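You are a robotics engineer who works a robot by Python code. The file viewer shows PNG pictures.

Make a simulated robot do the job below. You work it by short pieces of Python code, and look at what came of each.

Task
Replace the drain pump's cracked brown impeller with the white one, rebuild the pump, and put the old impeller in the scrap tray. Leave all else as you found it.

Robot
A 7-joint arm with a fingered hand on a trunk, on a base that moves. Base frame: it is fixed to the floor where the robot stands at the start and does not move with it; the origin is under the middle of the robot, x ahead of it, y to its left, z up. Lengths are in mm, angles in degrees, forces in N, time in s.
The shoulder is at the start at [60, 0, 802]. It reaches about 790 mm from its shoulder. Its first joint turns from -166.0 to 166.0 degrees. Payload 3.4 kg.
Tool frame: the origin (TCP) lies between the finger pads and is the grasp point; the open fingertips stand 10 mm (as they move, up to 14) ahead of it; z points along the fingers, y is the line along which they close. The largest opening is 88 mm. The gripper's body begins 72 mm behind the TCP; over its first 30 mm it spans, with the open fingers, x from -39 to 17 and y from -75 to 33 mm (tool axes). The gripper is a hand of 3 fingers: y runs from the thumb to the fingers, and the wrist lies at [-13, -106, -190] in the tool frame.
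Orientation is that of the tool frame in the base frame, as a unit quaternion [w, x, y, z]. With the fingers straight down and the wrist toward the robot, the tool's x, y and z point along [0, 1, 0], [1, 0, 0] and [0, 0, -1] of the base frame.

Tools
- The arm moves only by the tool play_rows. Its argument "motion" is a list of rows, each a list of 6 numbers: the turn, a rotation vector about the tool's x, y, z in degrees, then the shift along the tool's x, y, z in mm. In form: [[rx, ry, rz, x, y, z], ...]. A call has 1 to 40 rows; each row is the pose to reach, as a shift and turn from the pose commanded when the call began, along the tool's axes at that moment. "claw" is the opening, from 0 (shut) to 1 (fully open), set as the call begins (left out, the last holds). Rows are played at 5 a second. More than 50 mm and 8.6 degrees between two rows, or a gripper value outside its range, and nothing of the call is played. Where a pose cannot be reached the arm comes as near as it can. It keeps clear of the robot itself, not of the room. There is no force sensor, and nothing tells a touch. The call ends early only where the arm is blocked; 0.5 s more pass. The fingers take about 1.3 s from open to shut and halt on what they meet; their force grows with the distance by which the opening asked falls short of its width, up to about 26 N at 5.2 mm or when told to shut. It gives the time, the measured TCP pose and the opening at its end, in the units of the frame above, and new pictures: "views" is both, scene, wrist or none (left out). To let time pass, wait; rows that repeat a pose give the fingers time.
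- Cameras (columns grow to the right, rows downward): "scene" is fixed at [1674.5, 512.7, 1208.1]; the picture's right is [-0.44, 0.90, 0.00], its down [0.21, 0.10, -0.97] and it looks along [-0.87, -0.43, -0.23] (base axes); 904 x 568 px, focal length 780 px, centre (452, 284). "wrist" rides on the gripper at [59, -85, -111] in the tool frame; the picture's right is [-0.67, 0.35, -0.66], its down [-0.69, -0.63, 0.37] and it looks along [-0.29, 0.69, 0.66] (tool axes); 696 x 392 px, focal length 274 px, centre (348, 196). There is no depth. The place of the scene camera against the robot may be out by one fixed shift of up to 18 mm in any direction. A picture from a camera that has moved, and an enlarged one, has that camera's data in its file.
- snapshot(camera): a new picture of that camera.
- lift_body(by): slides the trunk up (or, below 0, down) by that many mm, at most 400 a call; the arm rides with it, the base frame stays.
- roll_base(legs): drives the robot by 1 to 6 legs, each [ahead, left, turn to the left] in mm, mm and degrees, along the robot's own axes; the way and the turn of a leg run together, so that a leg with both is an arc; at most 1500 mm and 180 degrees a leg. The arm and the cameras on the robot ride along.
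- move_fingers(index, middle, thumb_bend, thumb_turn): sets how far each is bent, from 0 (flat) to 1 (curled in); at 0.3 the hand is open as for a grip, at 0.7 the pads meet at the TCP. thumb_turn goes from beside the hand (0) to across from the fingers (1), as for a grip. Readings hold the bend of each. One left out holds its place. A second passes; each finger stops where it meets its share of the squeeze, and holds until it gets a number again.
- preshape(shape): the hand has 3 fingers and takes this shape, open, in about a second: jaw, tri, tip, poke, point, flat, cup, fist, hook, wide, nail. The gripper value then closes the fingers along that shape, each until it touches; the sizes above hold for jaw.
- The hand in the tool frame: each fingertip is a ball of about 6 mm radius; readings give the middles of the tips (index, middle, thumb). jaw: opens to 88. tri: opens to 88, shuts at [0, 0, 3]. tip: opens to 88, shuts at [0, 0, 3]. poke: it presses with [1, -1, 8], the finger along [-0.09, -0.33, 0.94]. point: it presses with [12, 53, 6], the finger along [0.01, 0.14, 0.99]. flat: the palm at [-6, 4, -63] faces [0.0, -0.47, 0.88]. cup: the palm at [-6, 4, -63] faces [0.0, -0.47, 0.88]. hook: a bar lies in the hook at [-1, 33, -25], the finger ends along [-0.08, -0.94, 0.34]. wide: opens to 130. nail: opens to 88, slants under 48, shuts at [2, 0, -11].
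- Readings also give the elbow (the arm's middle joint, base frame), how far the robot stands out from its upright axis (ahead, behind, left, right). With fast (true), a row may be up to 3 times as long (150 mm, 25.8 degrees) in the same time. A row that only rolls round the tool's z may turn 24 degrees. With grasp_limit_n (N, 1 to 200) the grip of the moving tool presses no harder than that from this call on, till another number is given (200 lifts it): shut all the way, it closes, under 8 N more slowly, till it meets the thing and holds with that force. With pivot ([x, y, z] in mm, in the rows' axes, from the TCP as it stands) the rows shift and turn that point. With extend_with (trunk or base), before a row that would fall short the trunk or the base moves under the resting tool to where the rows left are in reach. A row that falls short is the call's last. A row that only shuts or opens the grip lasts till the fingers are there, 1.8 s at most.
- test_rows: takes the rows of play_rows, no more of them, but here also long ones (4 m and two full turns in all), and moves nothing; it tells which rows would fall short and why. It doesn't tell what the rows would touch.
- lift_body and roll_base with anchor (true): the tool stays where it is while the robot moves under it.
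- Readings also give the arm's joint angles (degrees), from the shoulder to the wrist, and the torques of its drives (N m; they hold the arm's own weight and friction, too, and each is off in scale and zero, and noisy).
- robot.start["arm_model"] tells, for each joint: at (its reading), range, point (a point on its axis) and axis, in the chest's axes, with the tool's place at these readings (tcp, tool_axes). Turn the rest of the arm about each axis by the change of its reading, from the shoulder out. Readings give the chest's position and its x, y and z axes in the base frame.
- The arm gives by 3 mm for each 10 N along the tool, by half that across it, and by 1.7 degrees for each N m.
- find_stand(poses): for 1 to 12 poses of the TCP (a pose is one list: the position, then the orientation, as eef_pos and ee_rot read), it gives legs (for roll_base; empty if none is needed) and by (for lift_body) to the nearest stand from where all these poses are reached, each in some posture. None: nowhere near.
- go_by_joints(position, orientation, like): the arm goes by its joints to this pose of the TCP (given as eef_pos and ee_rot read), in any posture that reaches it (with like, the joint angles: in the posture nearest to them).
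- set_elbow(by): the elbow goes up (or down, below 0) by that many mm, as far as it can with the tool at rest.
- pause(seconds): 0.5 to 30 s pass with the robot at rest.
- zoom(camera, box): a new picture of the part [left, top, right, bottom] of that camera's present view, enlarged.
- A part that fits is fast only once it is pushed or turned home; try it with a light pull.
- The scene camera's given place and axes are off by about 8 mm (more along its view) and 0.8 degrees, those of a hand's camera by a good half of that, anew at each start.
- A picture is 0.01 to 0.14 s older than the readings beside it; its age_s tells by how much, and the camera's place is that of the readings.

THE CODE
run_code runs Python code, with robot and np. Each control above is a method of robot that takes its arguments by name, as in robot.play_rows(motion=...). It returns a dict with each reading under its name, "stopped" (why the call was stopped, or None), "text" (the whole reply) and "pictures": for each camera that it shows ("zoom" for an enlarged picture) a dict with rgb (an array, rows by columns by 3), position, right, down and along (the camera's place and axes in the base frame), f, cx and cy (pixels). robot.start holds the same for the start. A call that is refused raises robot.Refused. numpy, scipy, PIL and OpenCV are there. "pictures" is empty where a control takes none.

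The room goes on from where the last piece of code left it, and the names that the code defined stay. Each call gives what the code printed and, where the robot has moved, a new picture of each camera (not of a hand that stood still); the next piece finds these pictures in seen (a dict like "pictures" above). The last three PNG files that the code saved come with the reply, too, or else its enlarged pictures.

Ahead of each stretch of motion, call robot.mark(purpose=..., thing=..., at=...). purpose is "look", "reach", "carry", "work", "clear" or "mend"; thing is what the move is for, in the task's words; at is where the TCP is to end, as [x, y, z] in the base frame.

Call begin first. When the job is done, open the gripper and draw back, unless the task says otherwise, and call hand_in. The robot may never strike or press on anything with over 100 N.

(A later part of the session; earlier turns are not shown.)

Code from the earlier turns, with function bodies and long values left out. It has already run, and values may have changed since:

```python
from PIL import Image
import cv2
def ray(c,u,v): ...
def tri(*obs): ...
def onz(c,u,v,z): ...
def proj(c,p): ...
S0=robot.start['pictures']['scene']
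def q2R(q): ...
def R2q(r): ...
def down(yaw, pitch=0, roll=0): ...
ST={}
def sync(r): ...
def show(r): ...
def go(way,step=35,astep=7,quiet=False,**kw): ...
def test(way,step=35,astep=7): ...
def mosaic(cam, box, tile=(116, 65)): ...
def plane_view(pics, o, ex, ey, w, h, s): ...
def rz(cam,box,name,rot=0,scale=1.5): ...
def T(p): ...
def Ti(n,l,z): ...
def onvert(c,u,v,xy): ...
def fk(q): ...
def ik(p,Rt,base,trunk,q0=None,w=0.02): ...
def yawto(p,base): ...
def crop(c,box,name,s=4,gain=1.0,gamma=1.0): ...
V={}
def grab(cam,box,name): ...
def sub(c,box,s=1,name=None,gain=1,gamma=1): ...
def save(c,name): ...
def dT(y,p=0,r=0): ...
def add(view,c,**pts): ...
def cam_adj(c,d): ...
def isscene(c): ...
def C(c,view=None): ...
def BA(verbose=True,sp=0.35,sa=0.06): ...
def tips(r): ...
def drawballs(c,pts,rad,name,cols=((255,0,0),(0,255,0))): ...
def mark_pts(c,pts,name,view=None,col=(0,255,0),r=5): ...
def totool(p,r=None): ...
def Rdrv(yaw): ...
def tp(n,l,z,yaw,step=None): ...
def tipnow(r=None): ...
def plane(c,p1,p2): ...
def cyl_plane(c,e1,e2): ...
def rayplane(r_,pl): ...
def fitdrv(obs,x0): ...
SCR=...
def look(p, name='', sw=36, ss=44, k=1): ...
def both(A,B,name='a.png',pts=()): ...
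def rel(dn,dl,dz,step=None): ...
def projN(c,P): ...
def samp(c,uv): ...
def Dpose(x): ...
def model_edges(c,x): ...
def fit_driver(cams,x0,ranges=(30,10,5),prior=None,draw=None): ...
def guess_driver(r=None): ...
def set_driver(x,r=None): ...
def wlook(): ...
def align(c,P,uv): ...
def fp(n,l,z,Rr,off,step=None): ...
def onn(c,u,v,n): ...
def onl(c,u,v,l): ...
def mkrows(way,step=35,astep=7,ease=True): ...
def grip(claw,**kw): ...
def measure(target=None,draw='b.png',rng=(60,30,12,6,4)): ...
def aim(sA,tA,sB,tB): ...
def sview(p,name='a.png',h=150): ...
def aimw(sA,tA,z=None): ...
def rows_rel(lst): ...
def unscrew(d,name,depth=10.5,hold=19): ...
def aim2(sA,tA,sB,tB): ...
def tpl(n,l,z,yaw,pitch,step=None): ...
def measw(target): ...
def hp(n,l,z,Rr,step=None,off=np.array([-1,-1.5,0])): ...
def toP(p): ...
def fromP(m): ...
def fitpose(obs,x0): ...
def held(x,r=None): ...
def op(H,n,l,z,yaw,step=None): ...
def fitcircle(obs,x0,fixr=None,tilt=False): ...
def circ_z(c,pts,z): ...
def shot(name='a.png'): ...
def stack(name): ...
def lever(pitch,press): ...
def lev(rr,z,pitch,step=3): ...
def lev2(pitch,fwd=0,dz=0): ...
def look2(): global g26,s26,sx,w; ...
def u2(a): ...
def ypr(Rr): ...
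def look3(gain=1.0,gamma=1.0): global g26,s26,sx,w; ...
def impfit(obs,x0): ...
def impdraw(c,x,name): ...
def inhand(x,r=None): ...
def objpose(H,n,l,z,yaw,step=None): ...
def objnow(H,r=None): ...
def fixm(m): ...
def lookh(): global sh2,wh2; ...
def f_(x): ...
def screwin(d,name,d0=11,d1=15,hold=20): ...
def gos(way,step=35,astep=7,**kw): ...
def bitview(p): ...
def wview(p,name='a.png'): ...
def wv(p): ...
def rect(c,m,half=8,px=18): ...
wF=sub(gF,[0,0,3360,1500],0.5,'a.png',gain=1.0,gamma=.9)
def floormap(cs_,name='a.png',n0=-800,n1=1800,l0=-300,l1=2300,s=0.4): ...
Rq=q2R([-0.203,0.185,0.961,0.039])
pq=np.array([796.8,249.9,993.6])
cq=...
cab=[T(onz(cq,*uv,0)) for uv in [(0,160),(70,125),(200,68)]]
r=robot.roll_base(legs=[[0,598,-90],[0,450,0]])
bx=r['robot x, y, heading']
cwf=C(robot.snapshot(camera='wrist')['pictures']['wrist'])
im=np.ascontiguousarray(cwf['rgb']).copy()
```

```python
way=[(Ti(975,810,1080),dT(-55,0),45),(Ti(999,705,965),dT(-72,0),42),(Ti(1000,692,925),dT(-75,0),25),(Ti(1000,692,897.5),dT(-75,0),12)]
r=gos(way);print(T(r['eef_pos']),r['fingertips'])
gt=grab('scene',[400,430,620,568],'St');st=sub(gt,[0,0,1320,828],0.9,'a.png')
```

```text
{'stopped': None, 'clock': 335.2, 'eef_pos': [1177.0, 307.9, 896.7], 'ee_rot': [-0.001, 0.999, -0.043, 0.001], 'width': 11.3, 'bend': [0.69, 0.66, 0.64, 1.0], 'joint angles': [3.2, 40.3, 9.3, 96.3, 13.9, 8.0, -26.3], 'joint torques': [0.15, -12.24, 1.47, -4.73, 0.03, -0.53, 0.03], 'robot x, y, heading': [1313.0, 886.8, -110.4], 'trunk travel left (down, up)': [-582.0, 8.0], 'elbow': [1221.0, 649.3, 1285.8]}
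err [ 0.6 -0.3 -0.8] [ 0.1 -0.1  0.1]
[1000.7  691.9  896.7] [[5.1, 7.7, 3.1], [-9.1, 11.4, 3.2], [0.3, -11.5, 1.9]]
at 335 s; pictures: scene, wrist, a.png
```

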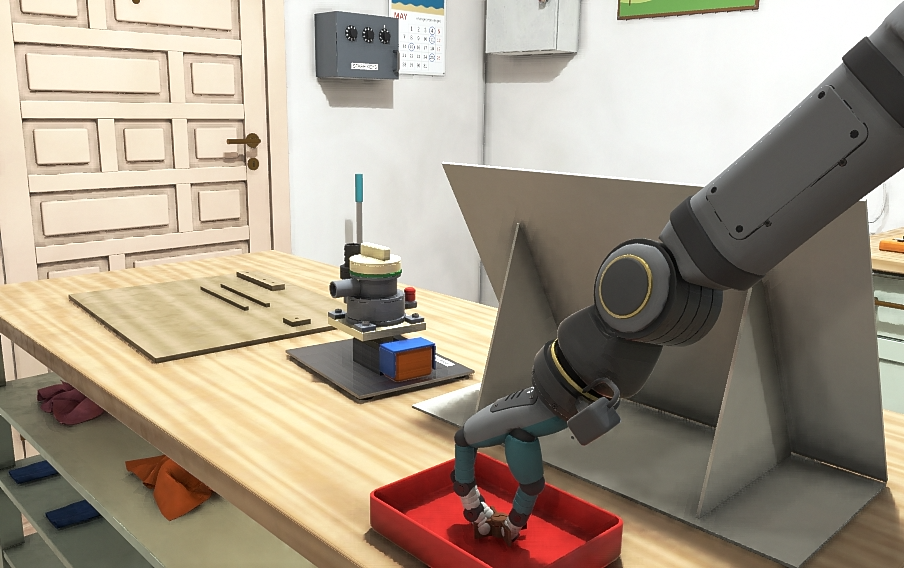

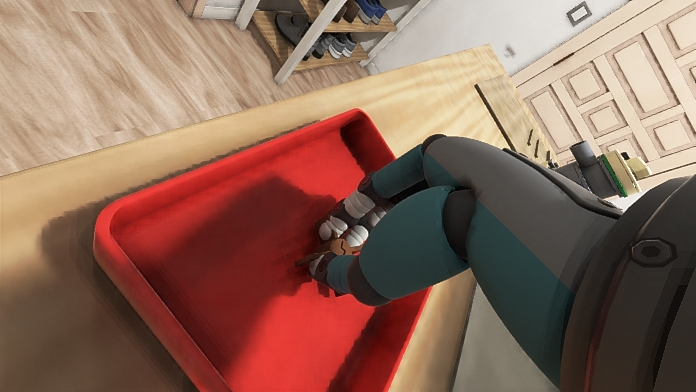

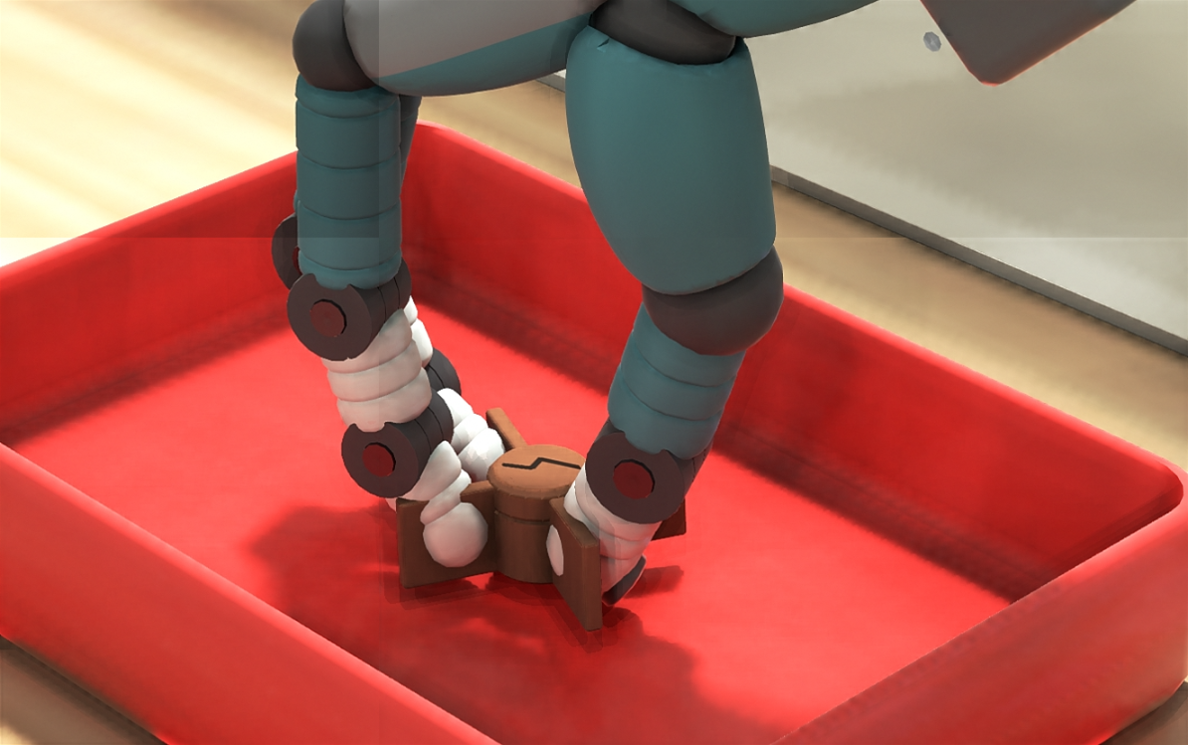

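```python
r=go([rel(0,0,-2)],quiet=True)
robot.mark(purpose='clear',thing='brown impeller',at=[float(a) for a in Ti(990,880,1120)])
r=grip(0.6)
gt=grab('scene',[400,430,620,568],'St');st=sub(gt,[0,0,1320,828],0.9,'a.png')
```

```text
grip 51.2 [0.46, 0.46, 0.48, 1.0] [[4.8, 32.2, 2.7], [-9.2, 31.5, 3.1], [0.1, -33.4, 1.3]] None
at 337 s; pictures: scene, wrist, a.png
```

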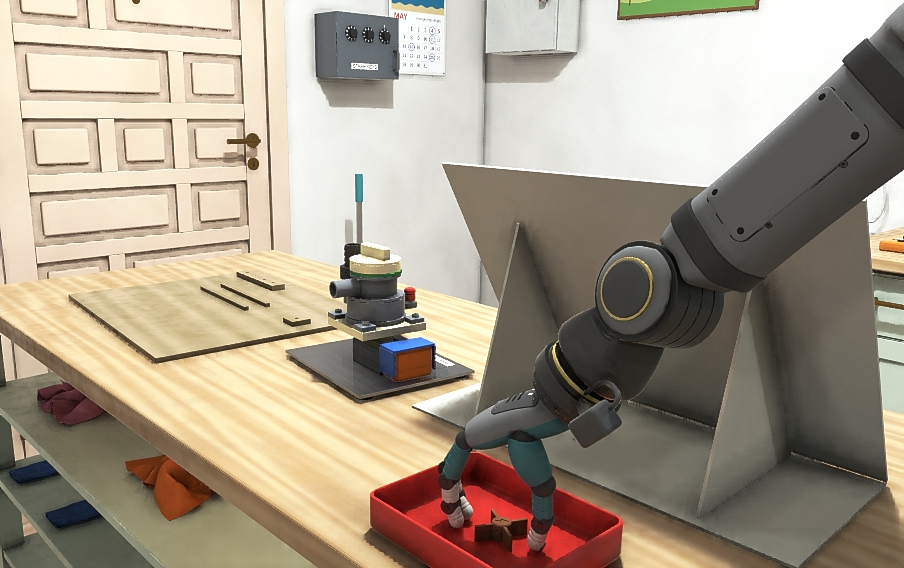

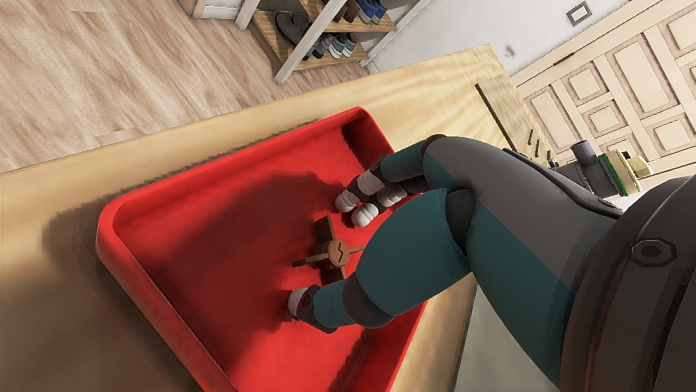

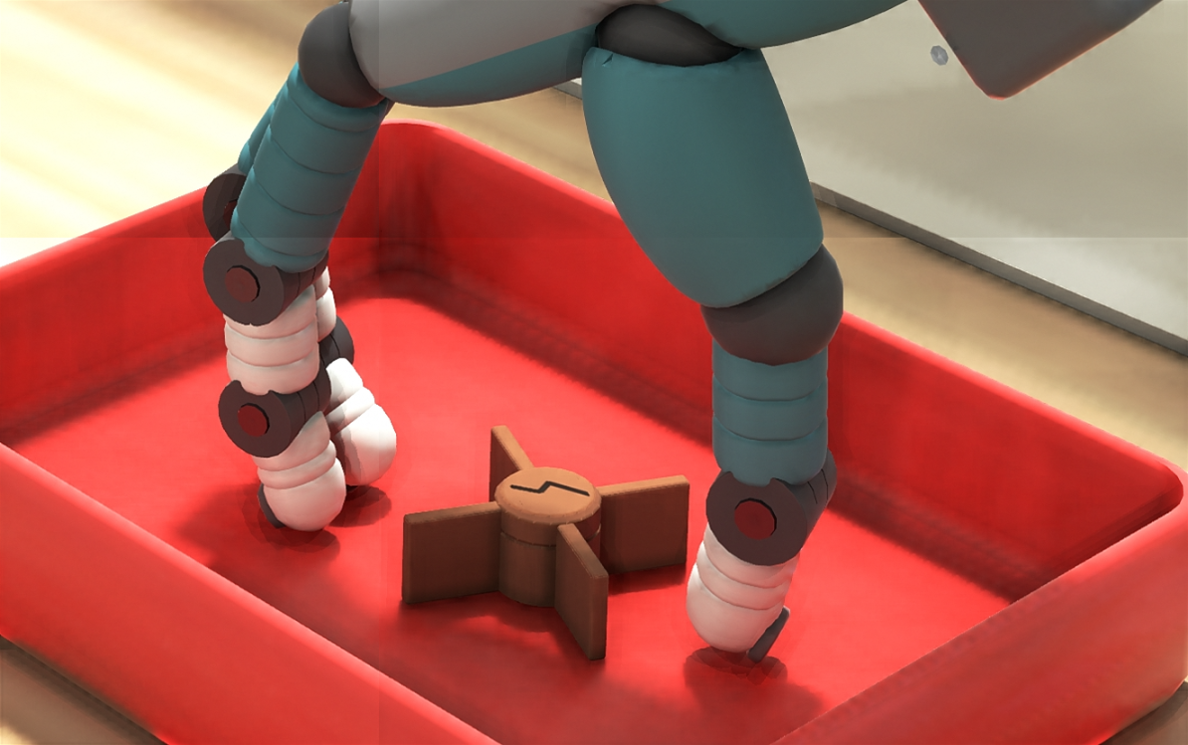

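```python
way=[rel(0,0,45,25),(Ti(998,740,1010),dT(-75,0),42),(Ti(990,880,1120),dT(-75,0),45)]
r=gos(way,claw=1.0,grasp_limit_n=200)
sh=grab('scene',[275,230,485,405],'Sf');ims=[]
for k in ['S','Sf']:
    dx=V[k]['cx']-sh['cx'];dy=V[k]['cy']-sh['cy']
    ims.append(sub(V[k],[250+dx,40+dy,1010+dx,960+dy],1.0,gain=1.1,gamma=.9)['rgb'])
Image.fromarray(np.hstack(ims)).save('a.png')
s0=robot.start['pictures']['scene']['rgb'] if 'scene' in robot.start['pictures'] else S0['rgb']
now=robot.snapshot(camera='scene')['pictures']['scene']['rgb']
Image.fromarray(np.vstack([s0,now])).save('b.png')
```

```text
{'stopped': None, 'clock': 340.0, 'eef_pos': [1232.4, 488.9, 1117.6], 'ee_rot': [-0.001, 0.999, -0.043, 0.001], 'width': 86.5, 'bend': [0.3, 0.3, 0.33, 0.97], 'joint angles': [2.3, -21.4, 6.0, 127.9, 14.6, 37.9, -19.8], 'joint torques': [-0.35, -2.63, 0.08, -6.23, 0.13, -0.43, 0.06], 'robot x, y, heading': [1313.0, 886.8, -110.4], 'trunk travel left (down, up)': [-582.0, 8.0], 'elbow': [1320.9, 889.3, 1364.2]}
err [ 1.1  0.6 -2.4] [ 0.1 -0.1  0.1]
at 340 s; pictures: scene, wrist, a.png, b.png
```

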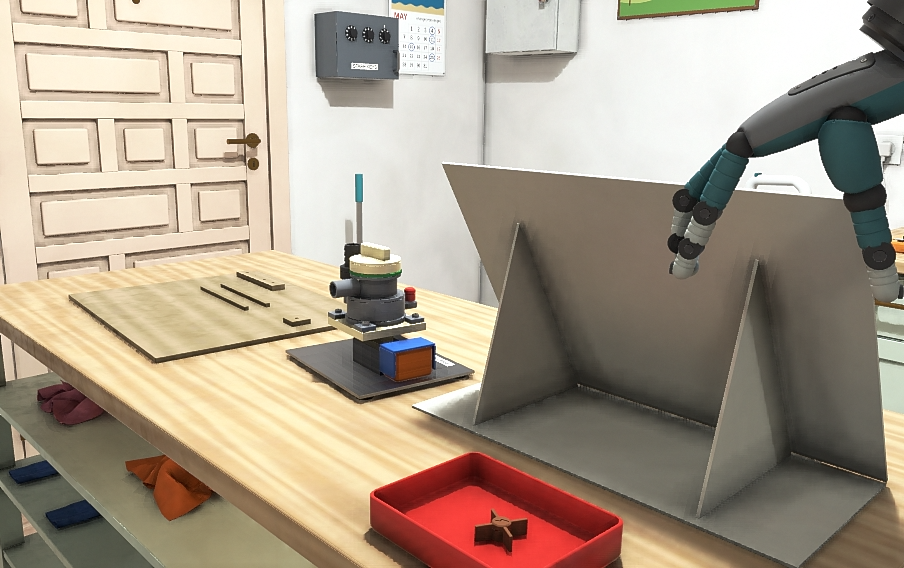

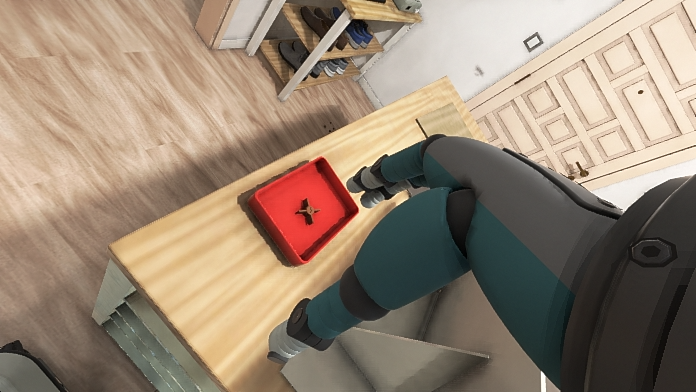

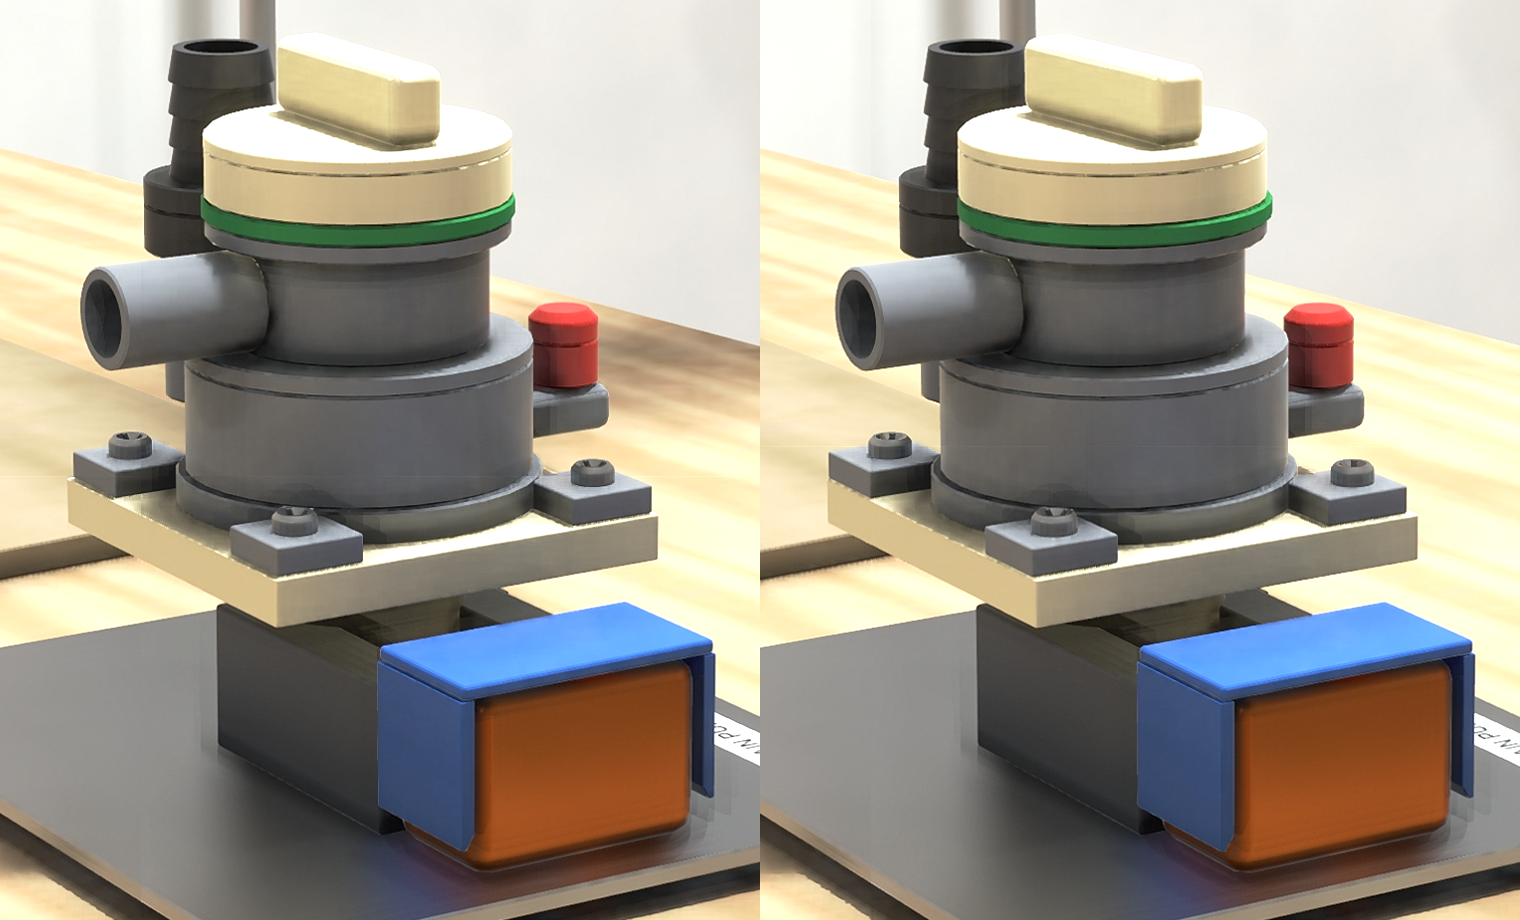

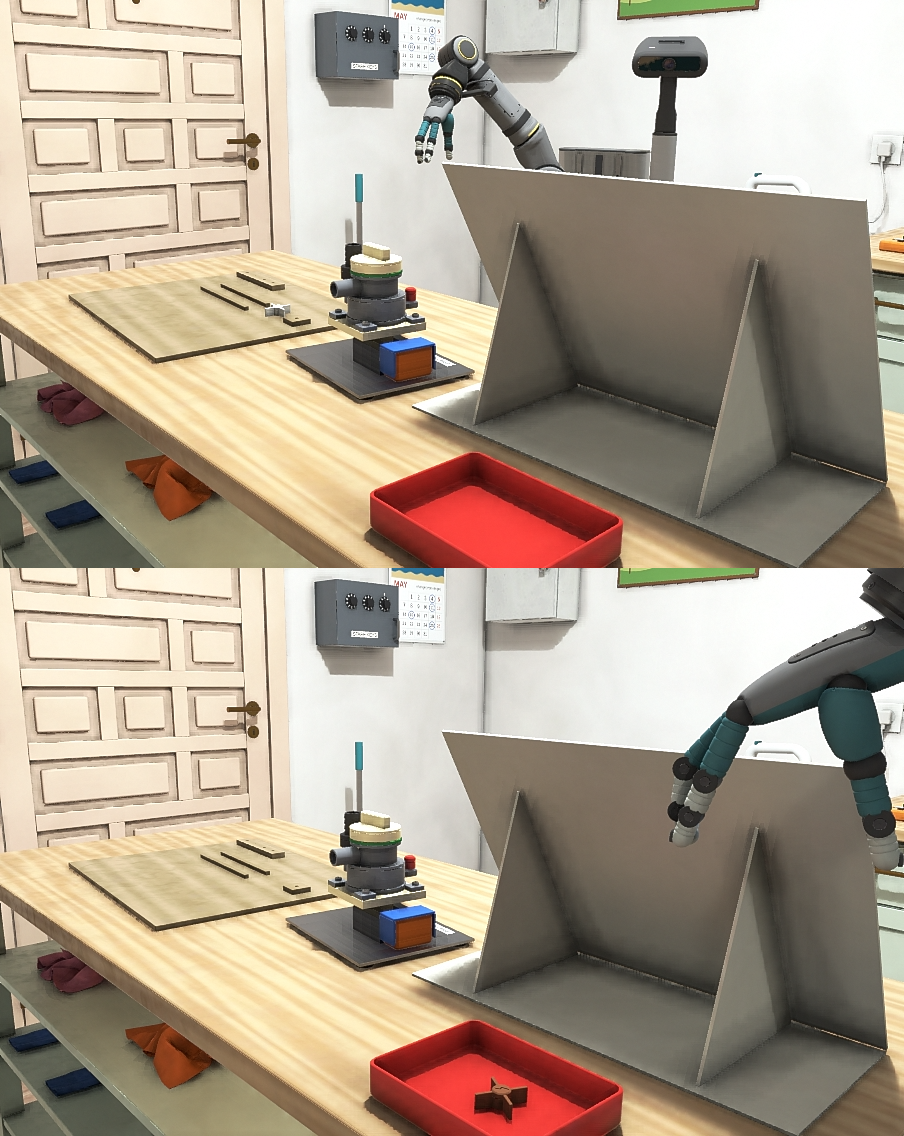

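```python
ims=[]
for k in ['S','Sf']:
    dx=V[k]['cx']-sh['cx']+(-5 if k=='Sf' else 0);dy=V[k]['cy']-sh['cy']
    im=sub(V[k],[430+dx,60+dy,790+dx,320+dy],2.2,gain=1.0,gamma=1.2)['rgb'].copy()
    for y in range(0,im.shape[0],40): im[y,::8]=(0,160,0)
    for x_ in range(0,im.shape[1],40): im[::8,x_]=(0,160,0)
    ims.append(im)
Image.fromarray(np.hstack(ims)).save('a.png')
# top views of the cap, rectified in the pump's frame
print([ (k,V[k]['read']['clock']) for k in ['W3','W8','W14','W15','W16']])
Image.fromarray(np.hstack([rect(V[k],(0,0,91),half=40,px=5) for k in ['W3','W8','W14','W15']])).save('b.png')
c_=C(V['W3']);u,v=proj(c_,fromP((0,0,91)));print(u,v)
sub(V['Wb'],[780,0,1130,260],3.5,'c.png')
```

```text
[('W3', 8.2), ('W8', 20.3), ('W14', 76.1), ('W15', 92.3), ('W16', 110.7)]
1245.0783495311484 1206.7243802974792
at 340 s; pictures: a.png, b.png, c.png
```

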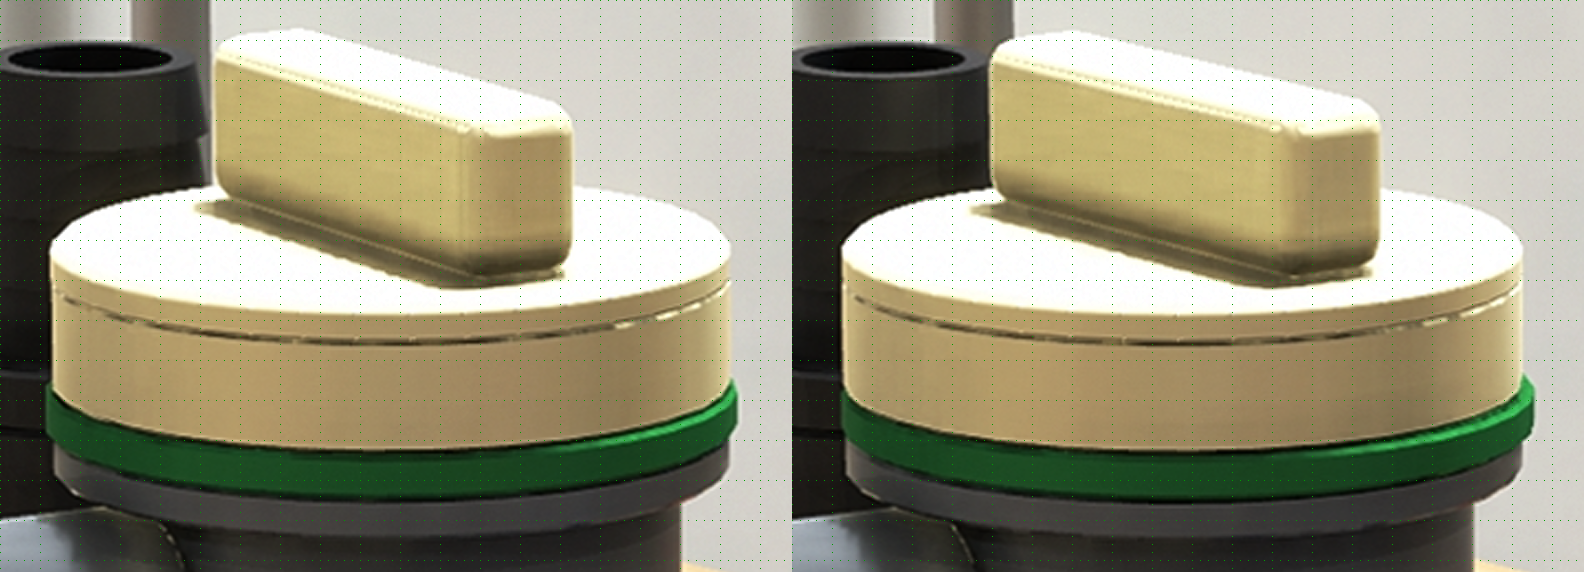

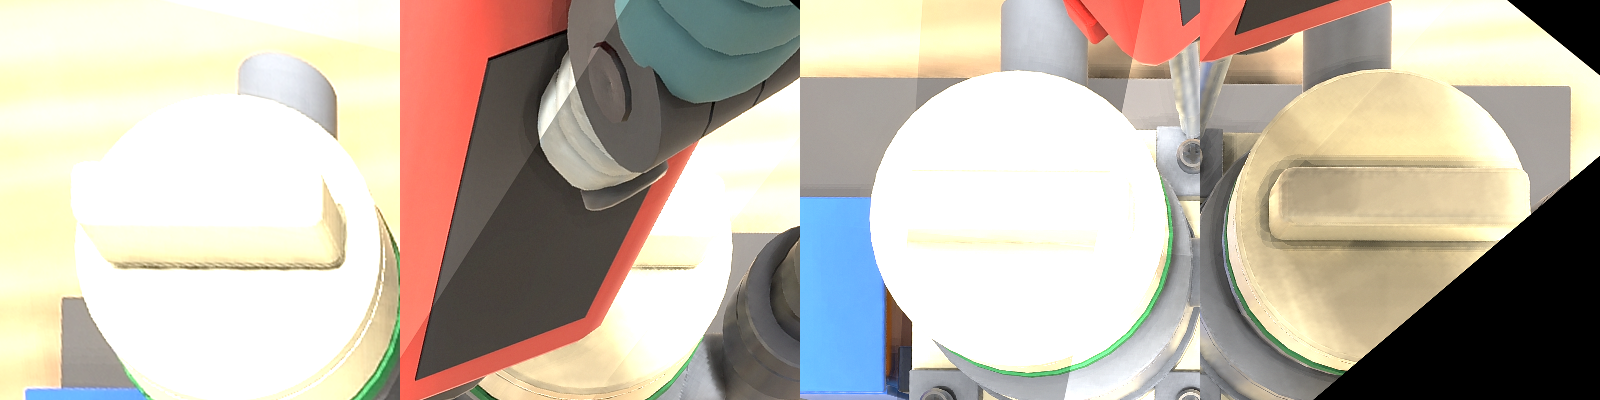

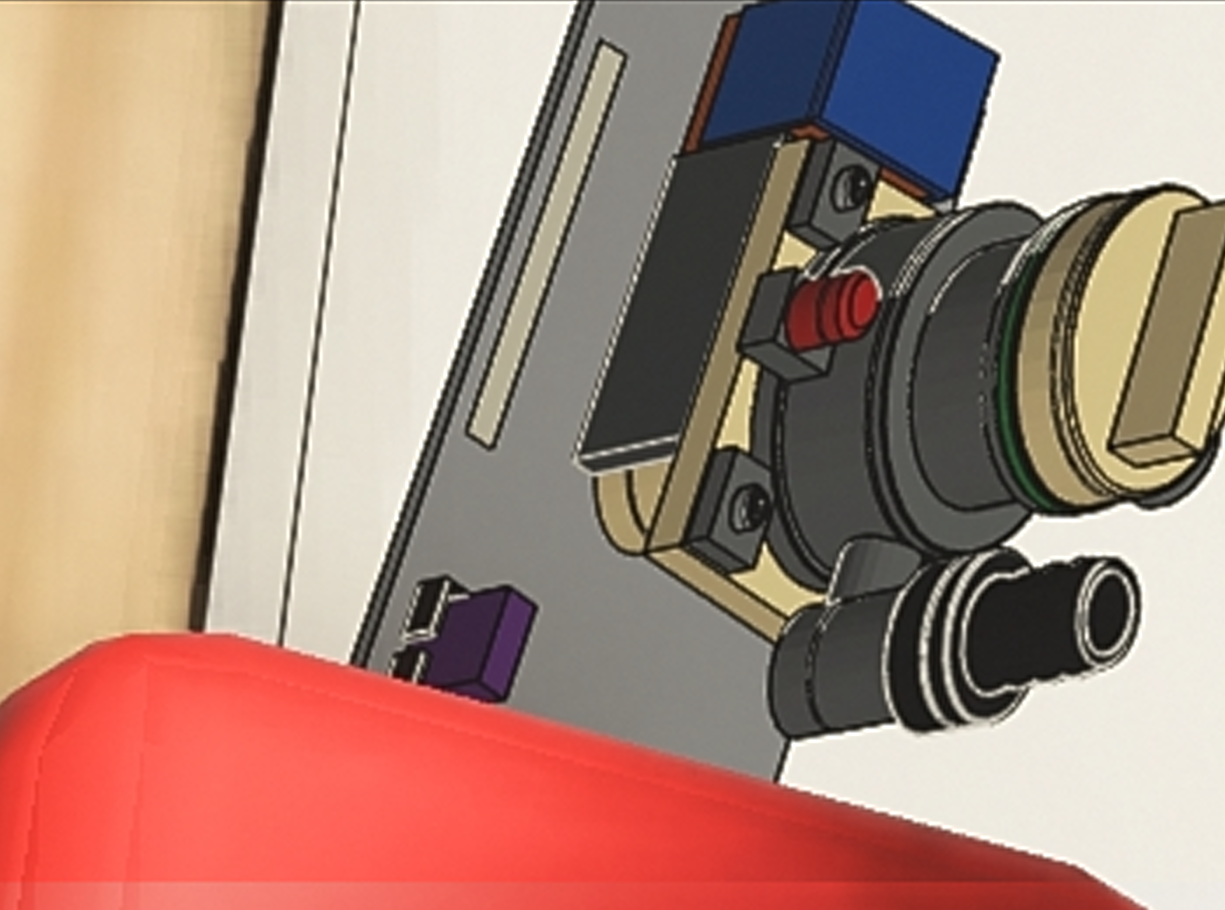

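```python
robot.mark(purpose='mend',thing='pump cap',at=[float(a) for a in Ti(815.8,308.8,1016)])
r=gos([(Ti(935,940,1185),dT(-80,0),40)]);print(T(r['eef_pos']),r['stands out'])
assert r['eef_pos'][2]>1175
r=robot.roll_base(legs=[[0,-455,0],[0,-598,90],[85,-600,0]]);sync(r);print(r['text'])
bx=r['robot x, y, heading'];print(T([bx[0],bx[1],0]),bx[2]+20,T(r['eef_pos']),ypr(ST['R']))
```

```text
{'stopped': None, 'clock': 341.3, 'eef_pos': [1201.1, 564.9, 1184.7], 'ee_rot': [-0.001, 0.996, -0.087, 0.002], 'width': 86.5, 'bend': [0.3, 0.3, 0.33, 0.97], 'joint angles': [5.9, -36.5, -1.4, 126.2, 11.9, 55.5, -21.2], 'joint torques': [-0.08, -0.35, 0.17, -6.19, 0.07, -0.36, 0.02], 'robot x, y, heading': [1313.0, 886.8, -110.4], 'trunk travel left (down, up)': [-582.0, 8.0], 'elbow': [1348.1, 944.4, 1338.3]}
err [ 1.   1.4 -0.3] [ 0.1 -0.2  0. ]
[ 935.5  941.6 1184.7] [408.0, 278.0, 281.0, 273.0]
clock: 351.1
eef_pos: [585.0, 111.0, 1184.1]
ee_rot: [-0.002, 0.768, 0.64, 0.0]
width: 86.5
shape: jaw
bend: [0.3, 0.3, 0.33, 0.97]
fingertips: [[5.1, 50.1, 1.9], [-8.5, 49.3, 3.2], [-0.1, -51.2, 1.6]]
joint angles: [5.9, -36.4, -1.3, 126.2, 11.9, 55.5, -21.1]
joint torques: [-0.35, -0.58, 0.38, -6.0, 0.17, -0.46, 0.04]
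elbow: [204.4, 260.3, 1338.1]
trunk travel left (down, up): [-582.0, 8.0]
robot x, y, heading: [263.5, 228.1, -20.6]
stands out: [408.0, 278.0, 271.0, 267.0]
chest position: [262.4, 226.3, 1109.9]
chest axes: [[0.9355, -0.3533, 0.0008], [0.3533, 0.9355, -0.0005], [-0.0006, 0.0007, 1.0]]
cut short: leg 2
[169.6 304.5   0. ] -0.6000000000000014 [ 511.8  304.4 1184.1] [ 9.6 -0.2  0.1]
at 351 s; pictures: scene, wrist
```

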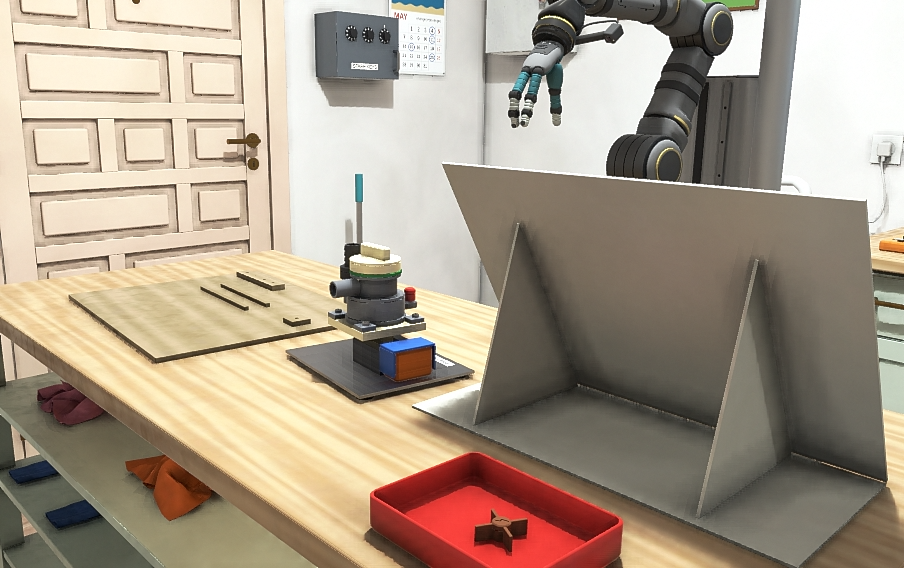

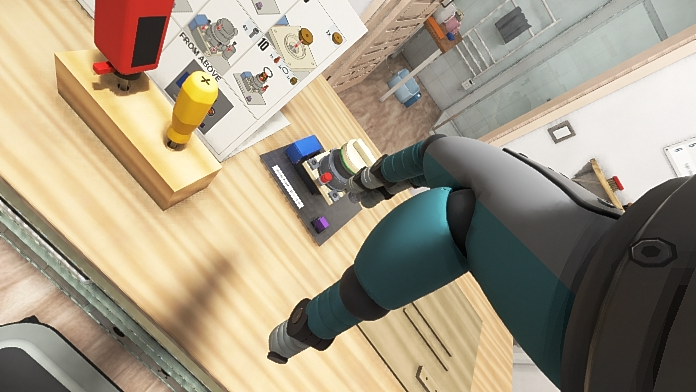

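```python
CP=np.array([815.8,308.8,0]);COFF=np.array([-1,0,0])
way=[(Ti(720,307,1120),dT(7,0),45),hp(CP[0],CP[1],1052,dT(5,0),35,off=COFF)]
r=gos(way)
gh=grab('wrist',[150,170,380,392],'Wh');wh2=sub(gh,[0,0,1380,1332],0.85,'b.png',gain=1.0,gamma=1.1)
cw=C(wh2);im=wh2['rgb'].copy();a=np.linspace(0,2*np.pi,60)
for z_ in (1019.5,1005.5):
    uv=np.array([proj(cw,Ti(CP[0]+31.5*np.cos(t),CP[1]+31.5*np.sin(t),z_)) for t in a]);cv2.polylines(im,[np.round(uv).astype(np.int32)],False,(255,0,255),1,cv2.LINE_AA)
for k,v in SCR.items():
    u,v_=proj(cw,Ti(*v));cv2.drawMarker(im,(int(u),int(v_)),(0,255,0),cv2.MARKER_CROSS,11,1)
Image.fromarray(im).save('b.png')
Image.fromarray(rect(gh,(0,0,91),half=40,px=8)).save('a.png')
```

```text
{'stopped': None, 'clock': 354.2, 'eef_pos': [872.4, 13.0, 1052.0], 'ee_rot': [0.0, 0.794, 0.608, -0.001], 'width': 86.5, 'bend': [0.3, 0.3, 0.33, 0.97], 'joint angles': [1.2, 34.5, 0.4, 73.3, 6.3, 35.6, -10.5], 'joint torques': [-0.14, -12.46, 0.55, -5.62, 0.07, -0.52, 0.03], 'robot x, y, heading': [263.5, 228.2, -20.6], 'trunk travel left (down, up)': [-582.0, 8.0], 'elbow': [483.1, 141.6, 1305.0]}
err [-0.1  0.9  0. ] [-0.1  0.1 -0.1]
at 354 s; pictures: scene, wrist, b.png, a.png
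```

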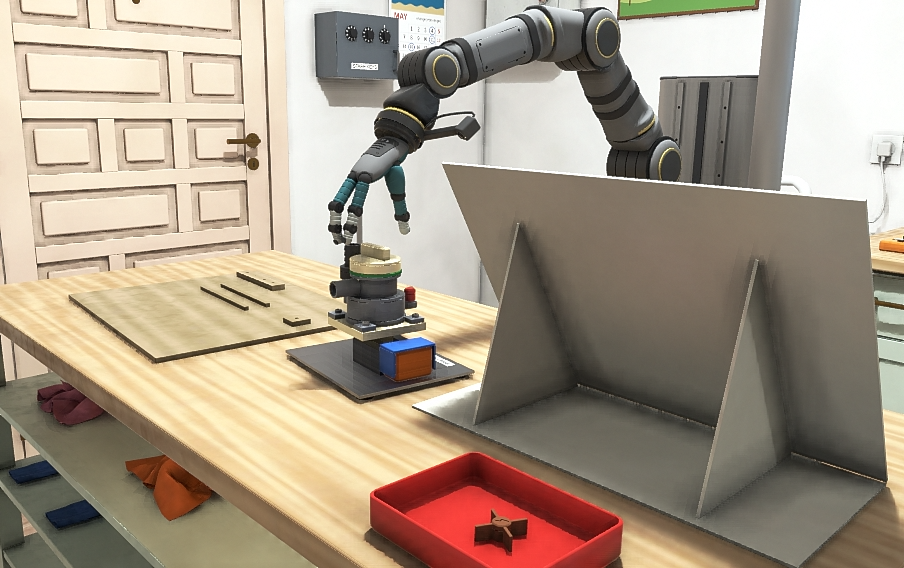

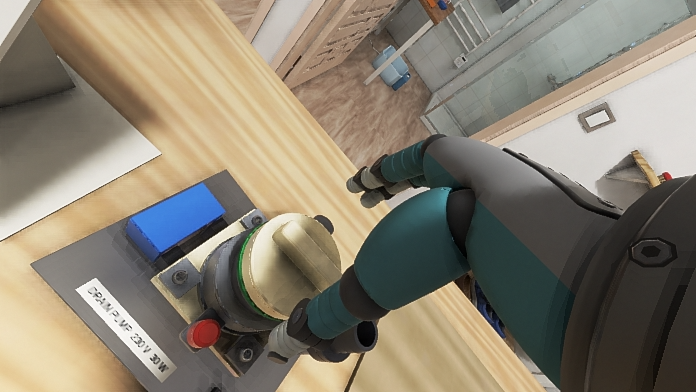

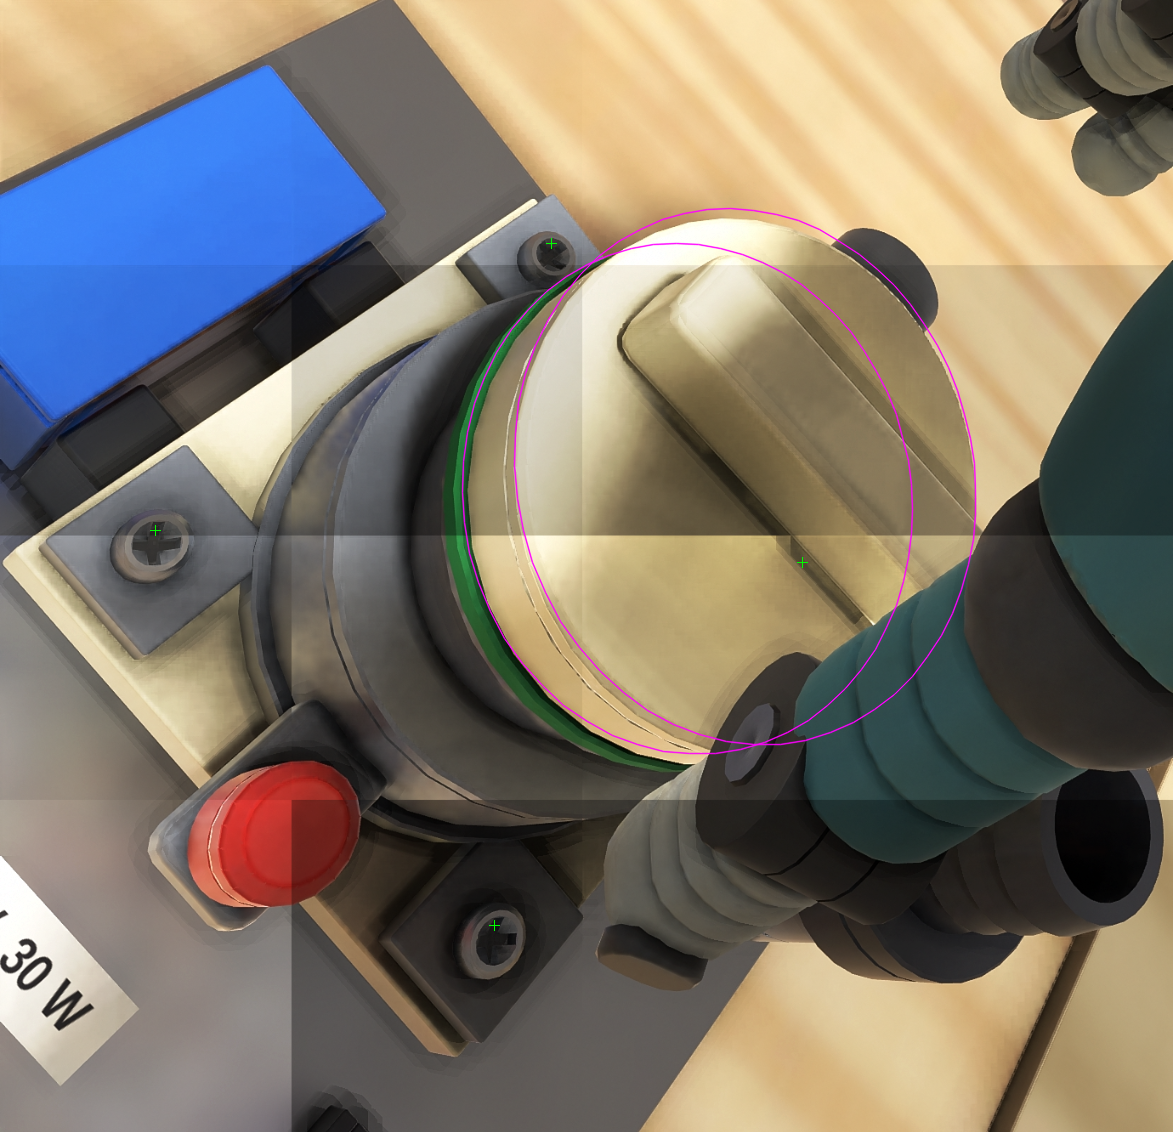

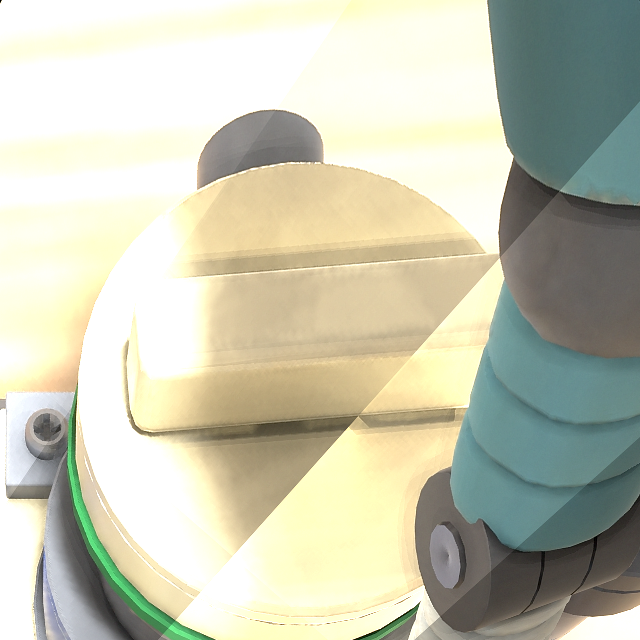

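```python
CP=np.array([815.2,307.8,0])
r=go([hp(CP[0],CP[1],1016.8,dT(5,0),15,off=COFF)],quiet=True)
r=grip(0,grasp_limit_n=16);print(r['joint torques'])
def capview(ref='S'):
    s_=grab('scene',[300,225,450,345],'Sc');ims=[]
    for k in [ref,'Sc']:
        dx=V[k]['cx']-s_['cx']+(-5 if k=='Sc' else 0);dy=V[k]['cy']-s_['cy']
        im=sub(V[k],[200+dx,80+dy,720+dx,680+dy],1.5,gain=1.0,gamma=1.0)['rgb'].copy()
        for y in range(0,im.shape[0],50): im[y,::8]=(0,160,0)
        for x_ in range(0,im.shape[1],50): im[::8,x_]=(0,160,0)
        ims.append(im)
    Image.fromarray(np.hstack(ims)).save('a.png')
r=rows_rel([(0,0,1.5),(0,0,3.5)])
capview()
```

```text
grip 55.7 [0.44, 0.44, 0.46, 1.0] [[4.5, 33.4, 4.1], [-9.1, 35.2, 2.5], [-0.3, -33.8, 2.8]] None
[-0.12, -12.53, 0.77, -6.1, 0.12, -0.44, 0.03]
t 358.0 tip [814.7 283.6 844.1] err [-1.1 -1.2 -4.4] [-1.06, -16.43, 0.64, -8.66, 0.2, -1.25, 0.17] [[6.2, 34.4, 2.5], [-9.8, 34.5, 2.8], [0.9, -34.0, 3.8]]
at 358 s; pictures: scene, wrist, a.png
```

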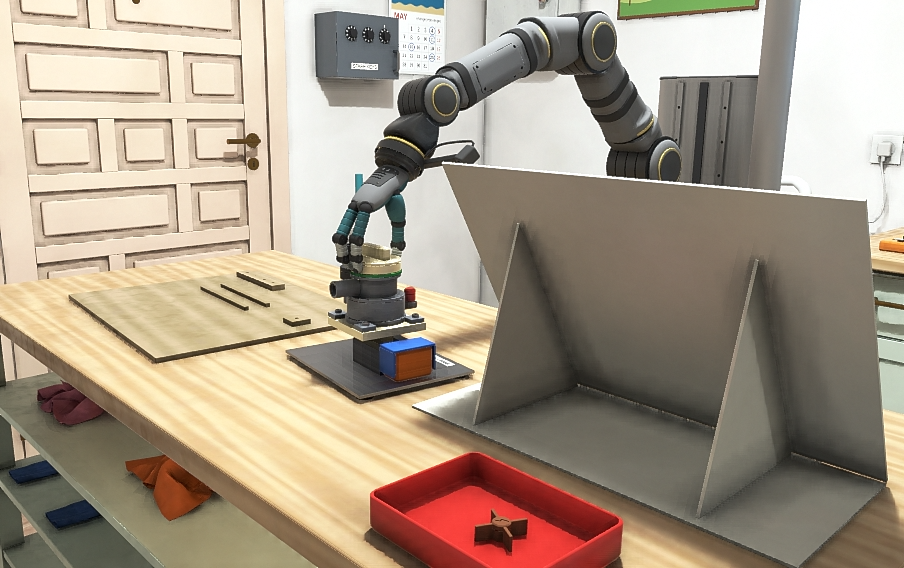

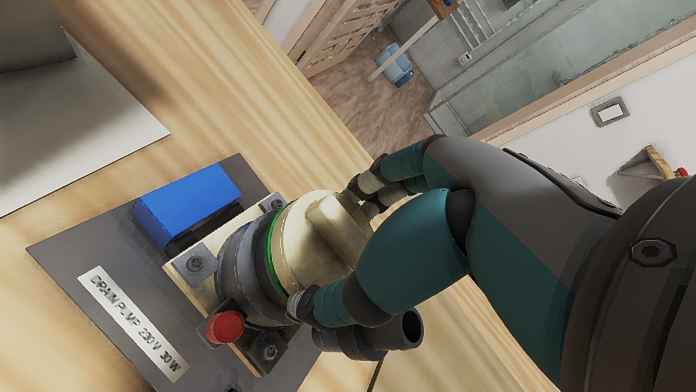

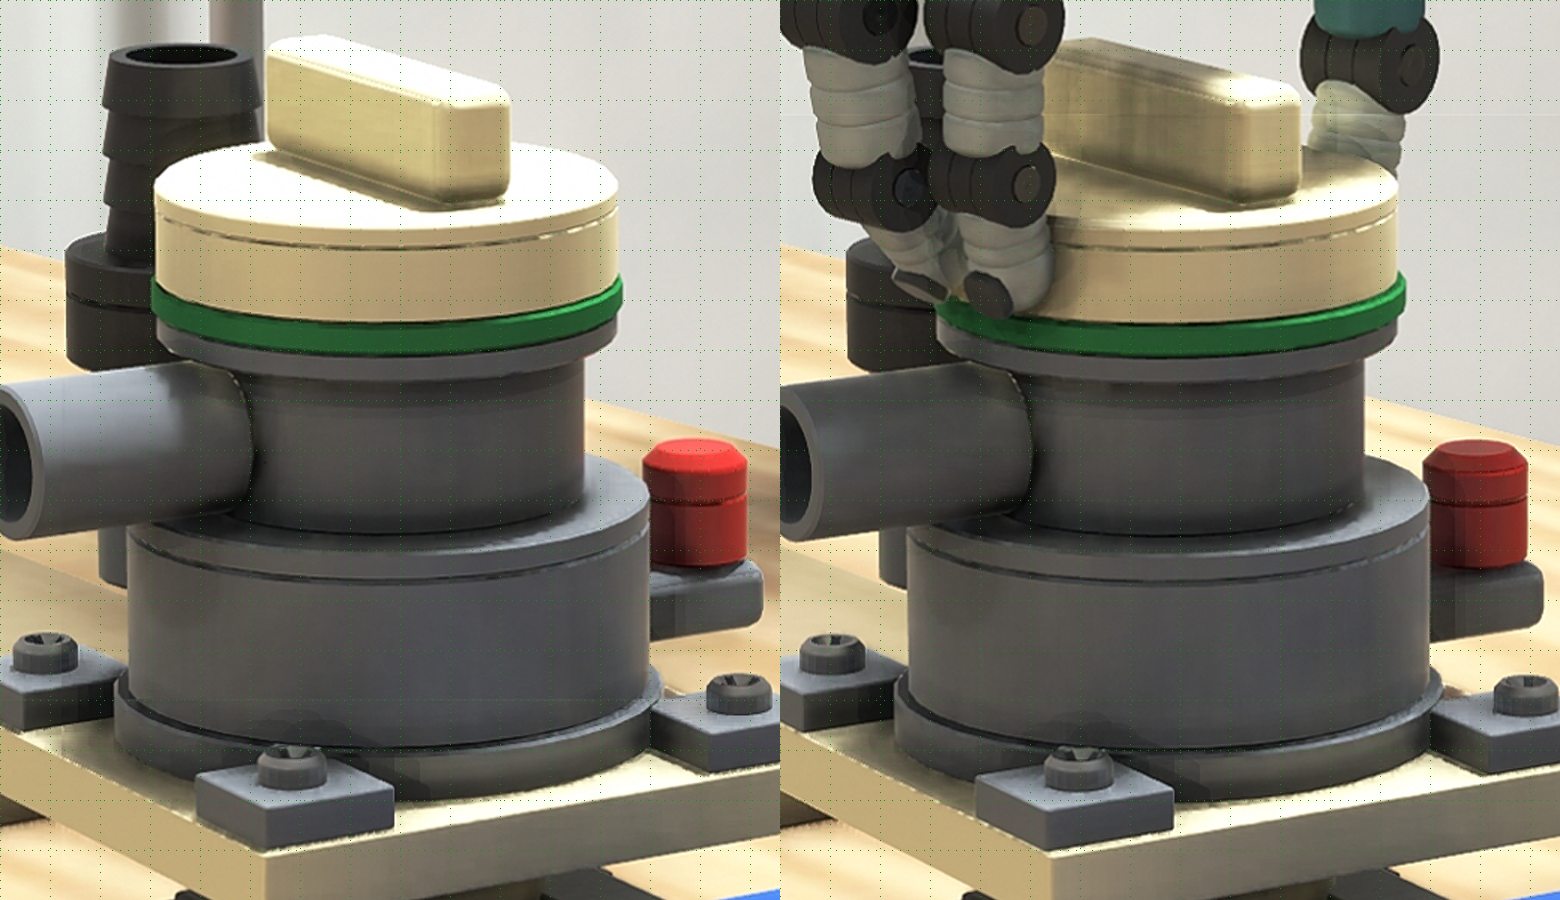

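```python
r=go([hp(CP[0],CP[1],1016.3,dT(3,0),3,off=COFF),hp(CP[0],CP[1],1016.3,dT(-6,0),off=COFF)],astep=2.5)
print(r['fingertips'],r['joint torques'],ypr(q2R(r['ee_rot'])))
capview()
gh=grab('wrist',[200,170,400,345],'Wh');Image.fromarray(rect(gh,(0,0,91),half=40,px=8)).save('b.png')
```

```text
{'stopped': None, 'clock': 359.7, 'eef_pos': [870.5, 10.7, 1015.4], 'ee_rot': [-0.001, 0.847, 0.532, -0.001], 'width': 53.6, 'bend': [0.45, 0.45, 0.47, 1.0], 'joint angles': [-7.4, 36.2, -9.0, 77.8, 2.4, 29.7, 5.3], 'joint torques': [0.23, -13.49, -0.66, -6.89, -0.05, -0.87, 0.1], 'robot x, y, heading': [263.5, 228.2, -20.6], 'trunk travel left (down, up)': [-582.0, 8.0], 'elbow': [492.2, 159.0, 1298.1]}
err [-1.2 -0.6 -0.9] [0.  0.2 0.3]
[[6.2, 34.4, 2.5], [-8.6, 34.3, 2.6], [-0.4, -33.8, 3.0]] [0.23, -13.49, -0.66, -6.89, -0.05, -0.87, 0.1] [-5.7 -0.2 -0. ]
at 360 s; pictures: scene, wrist, a.png, b.png
```

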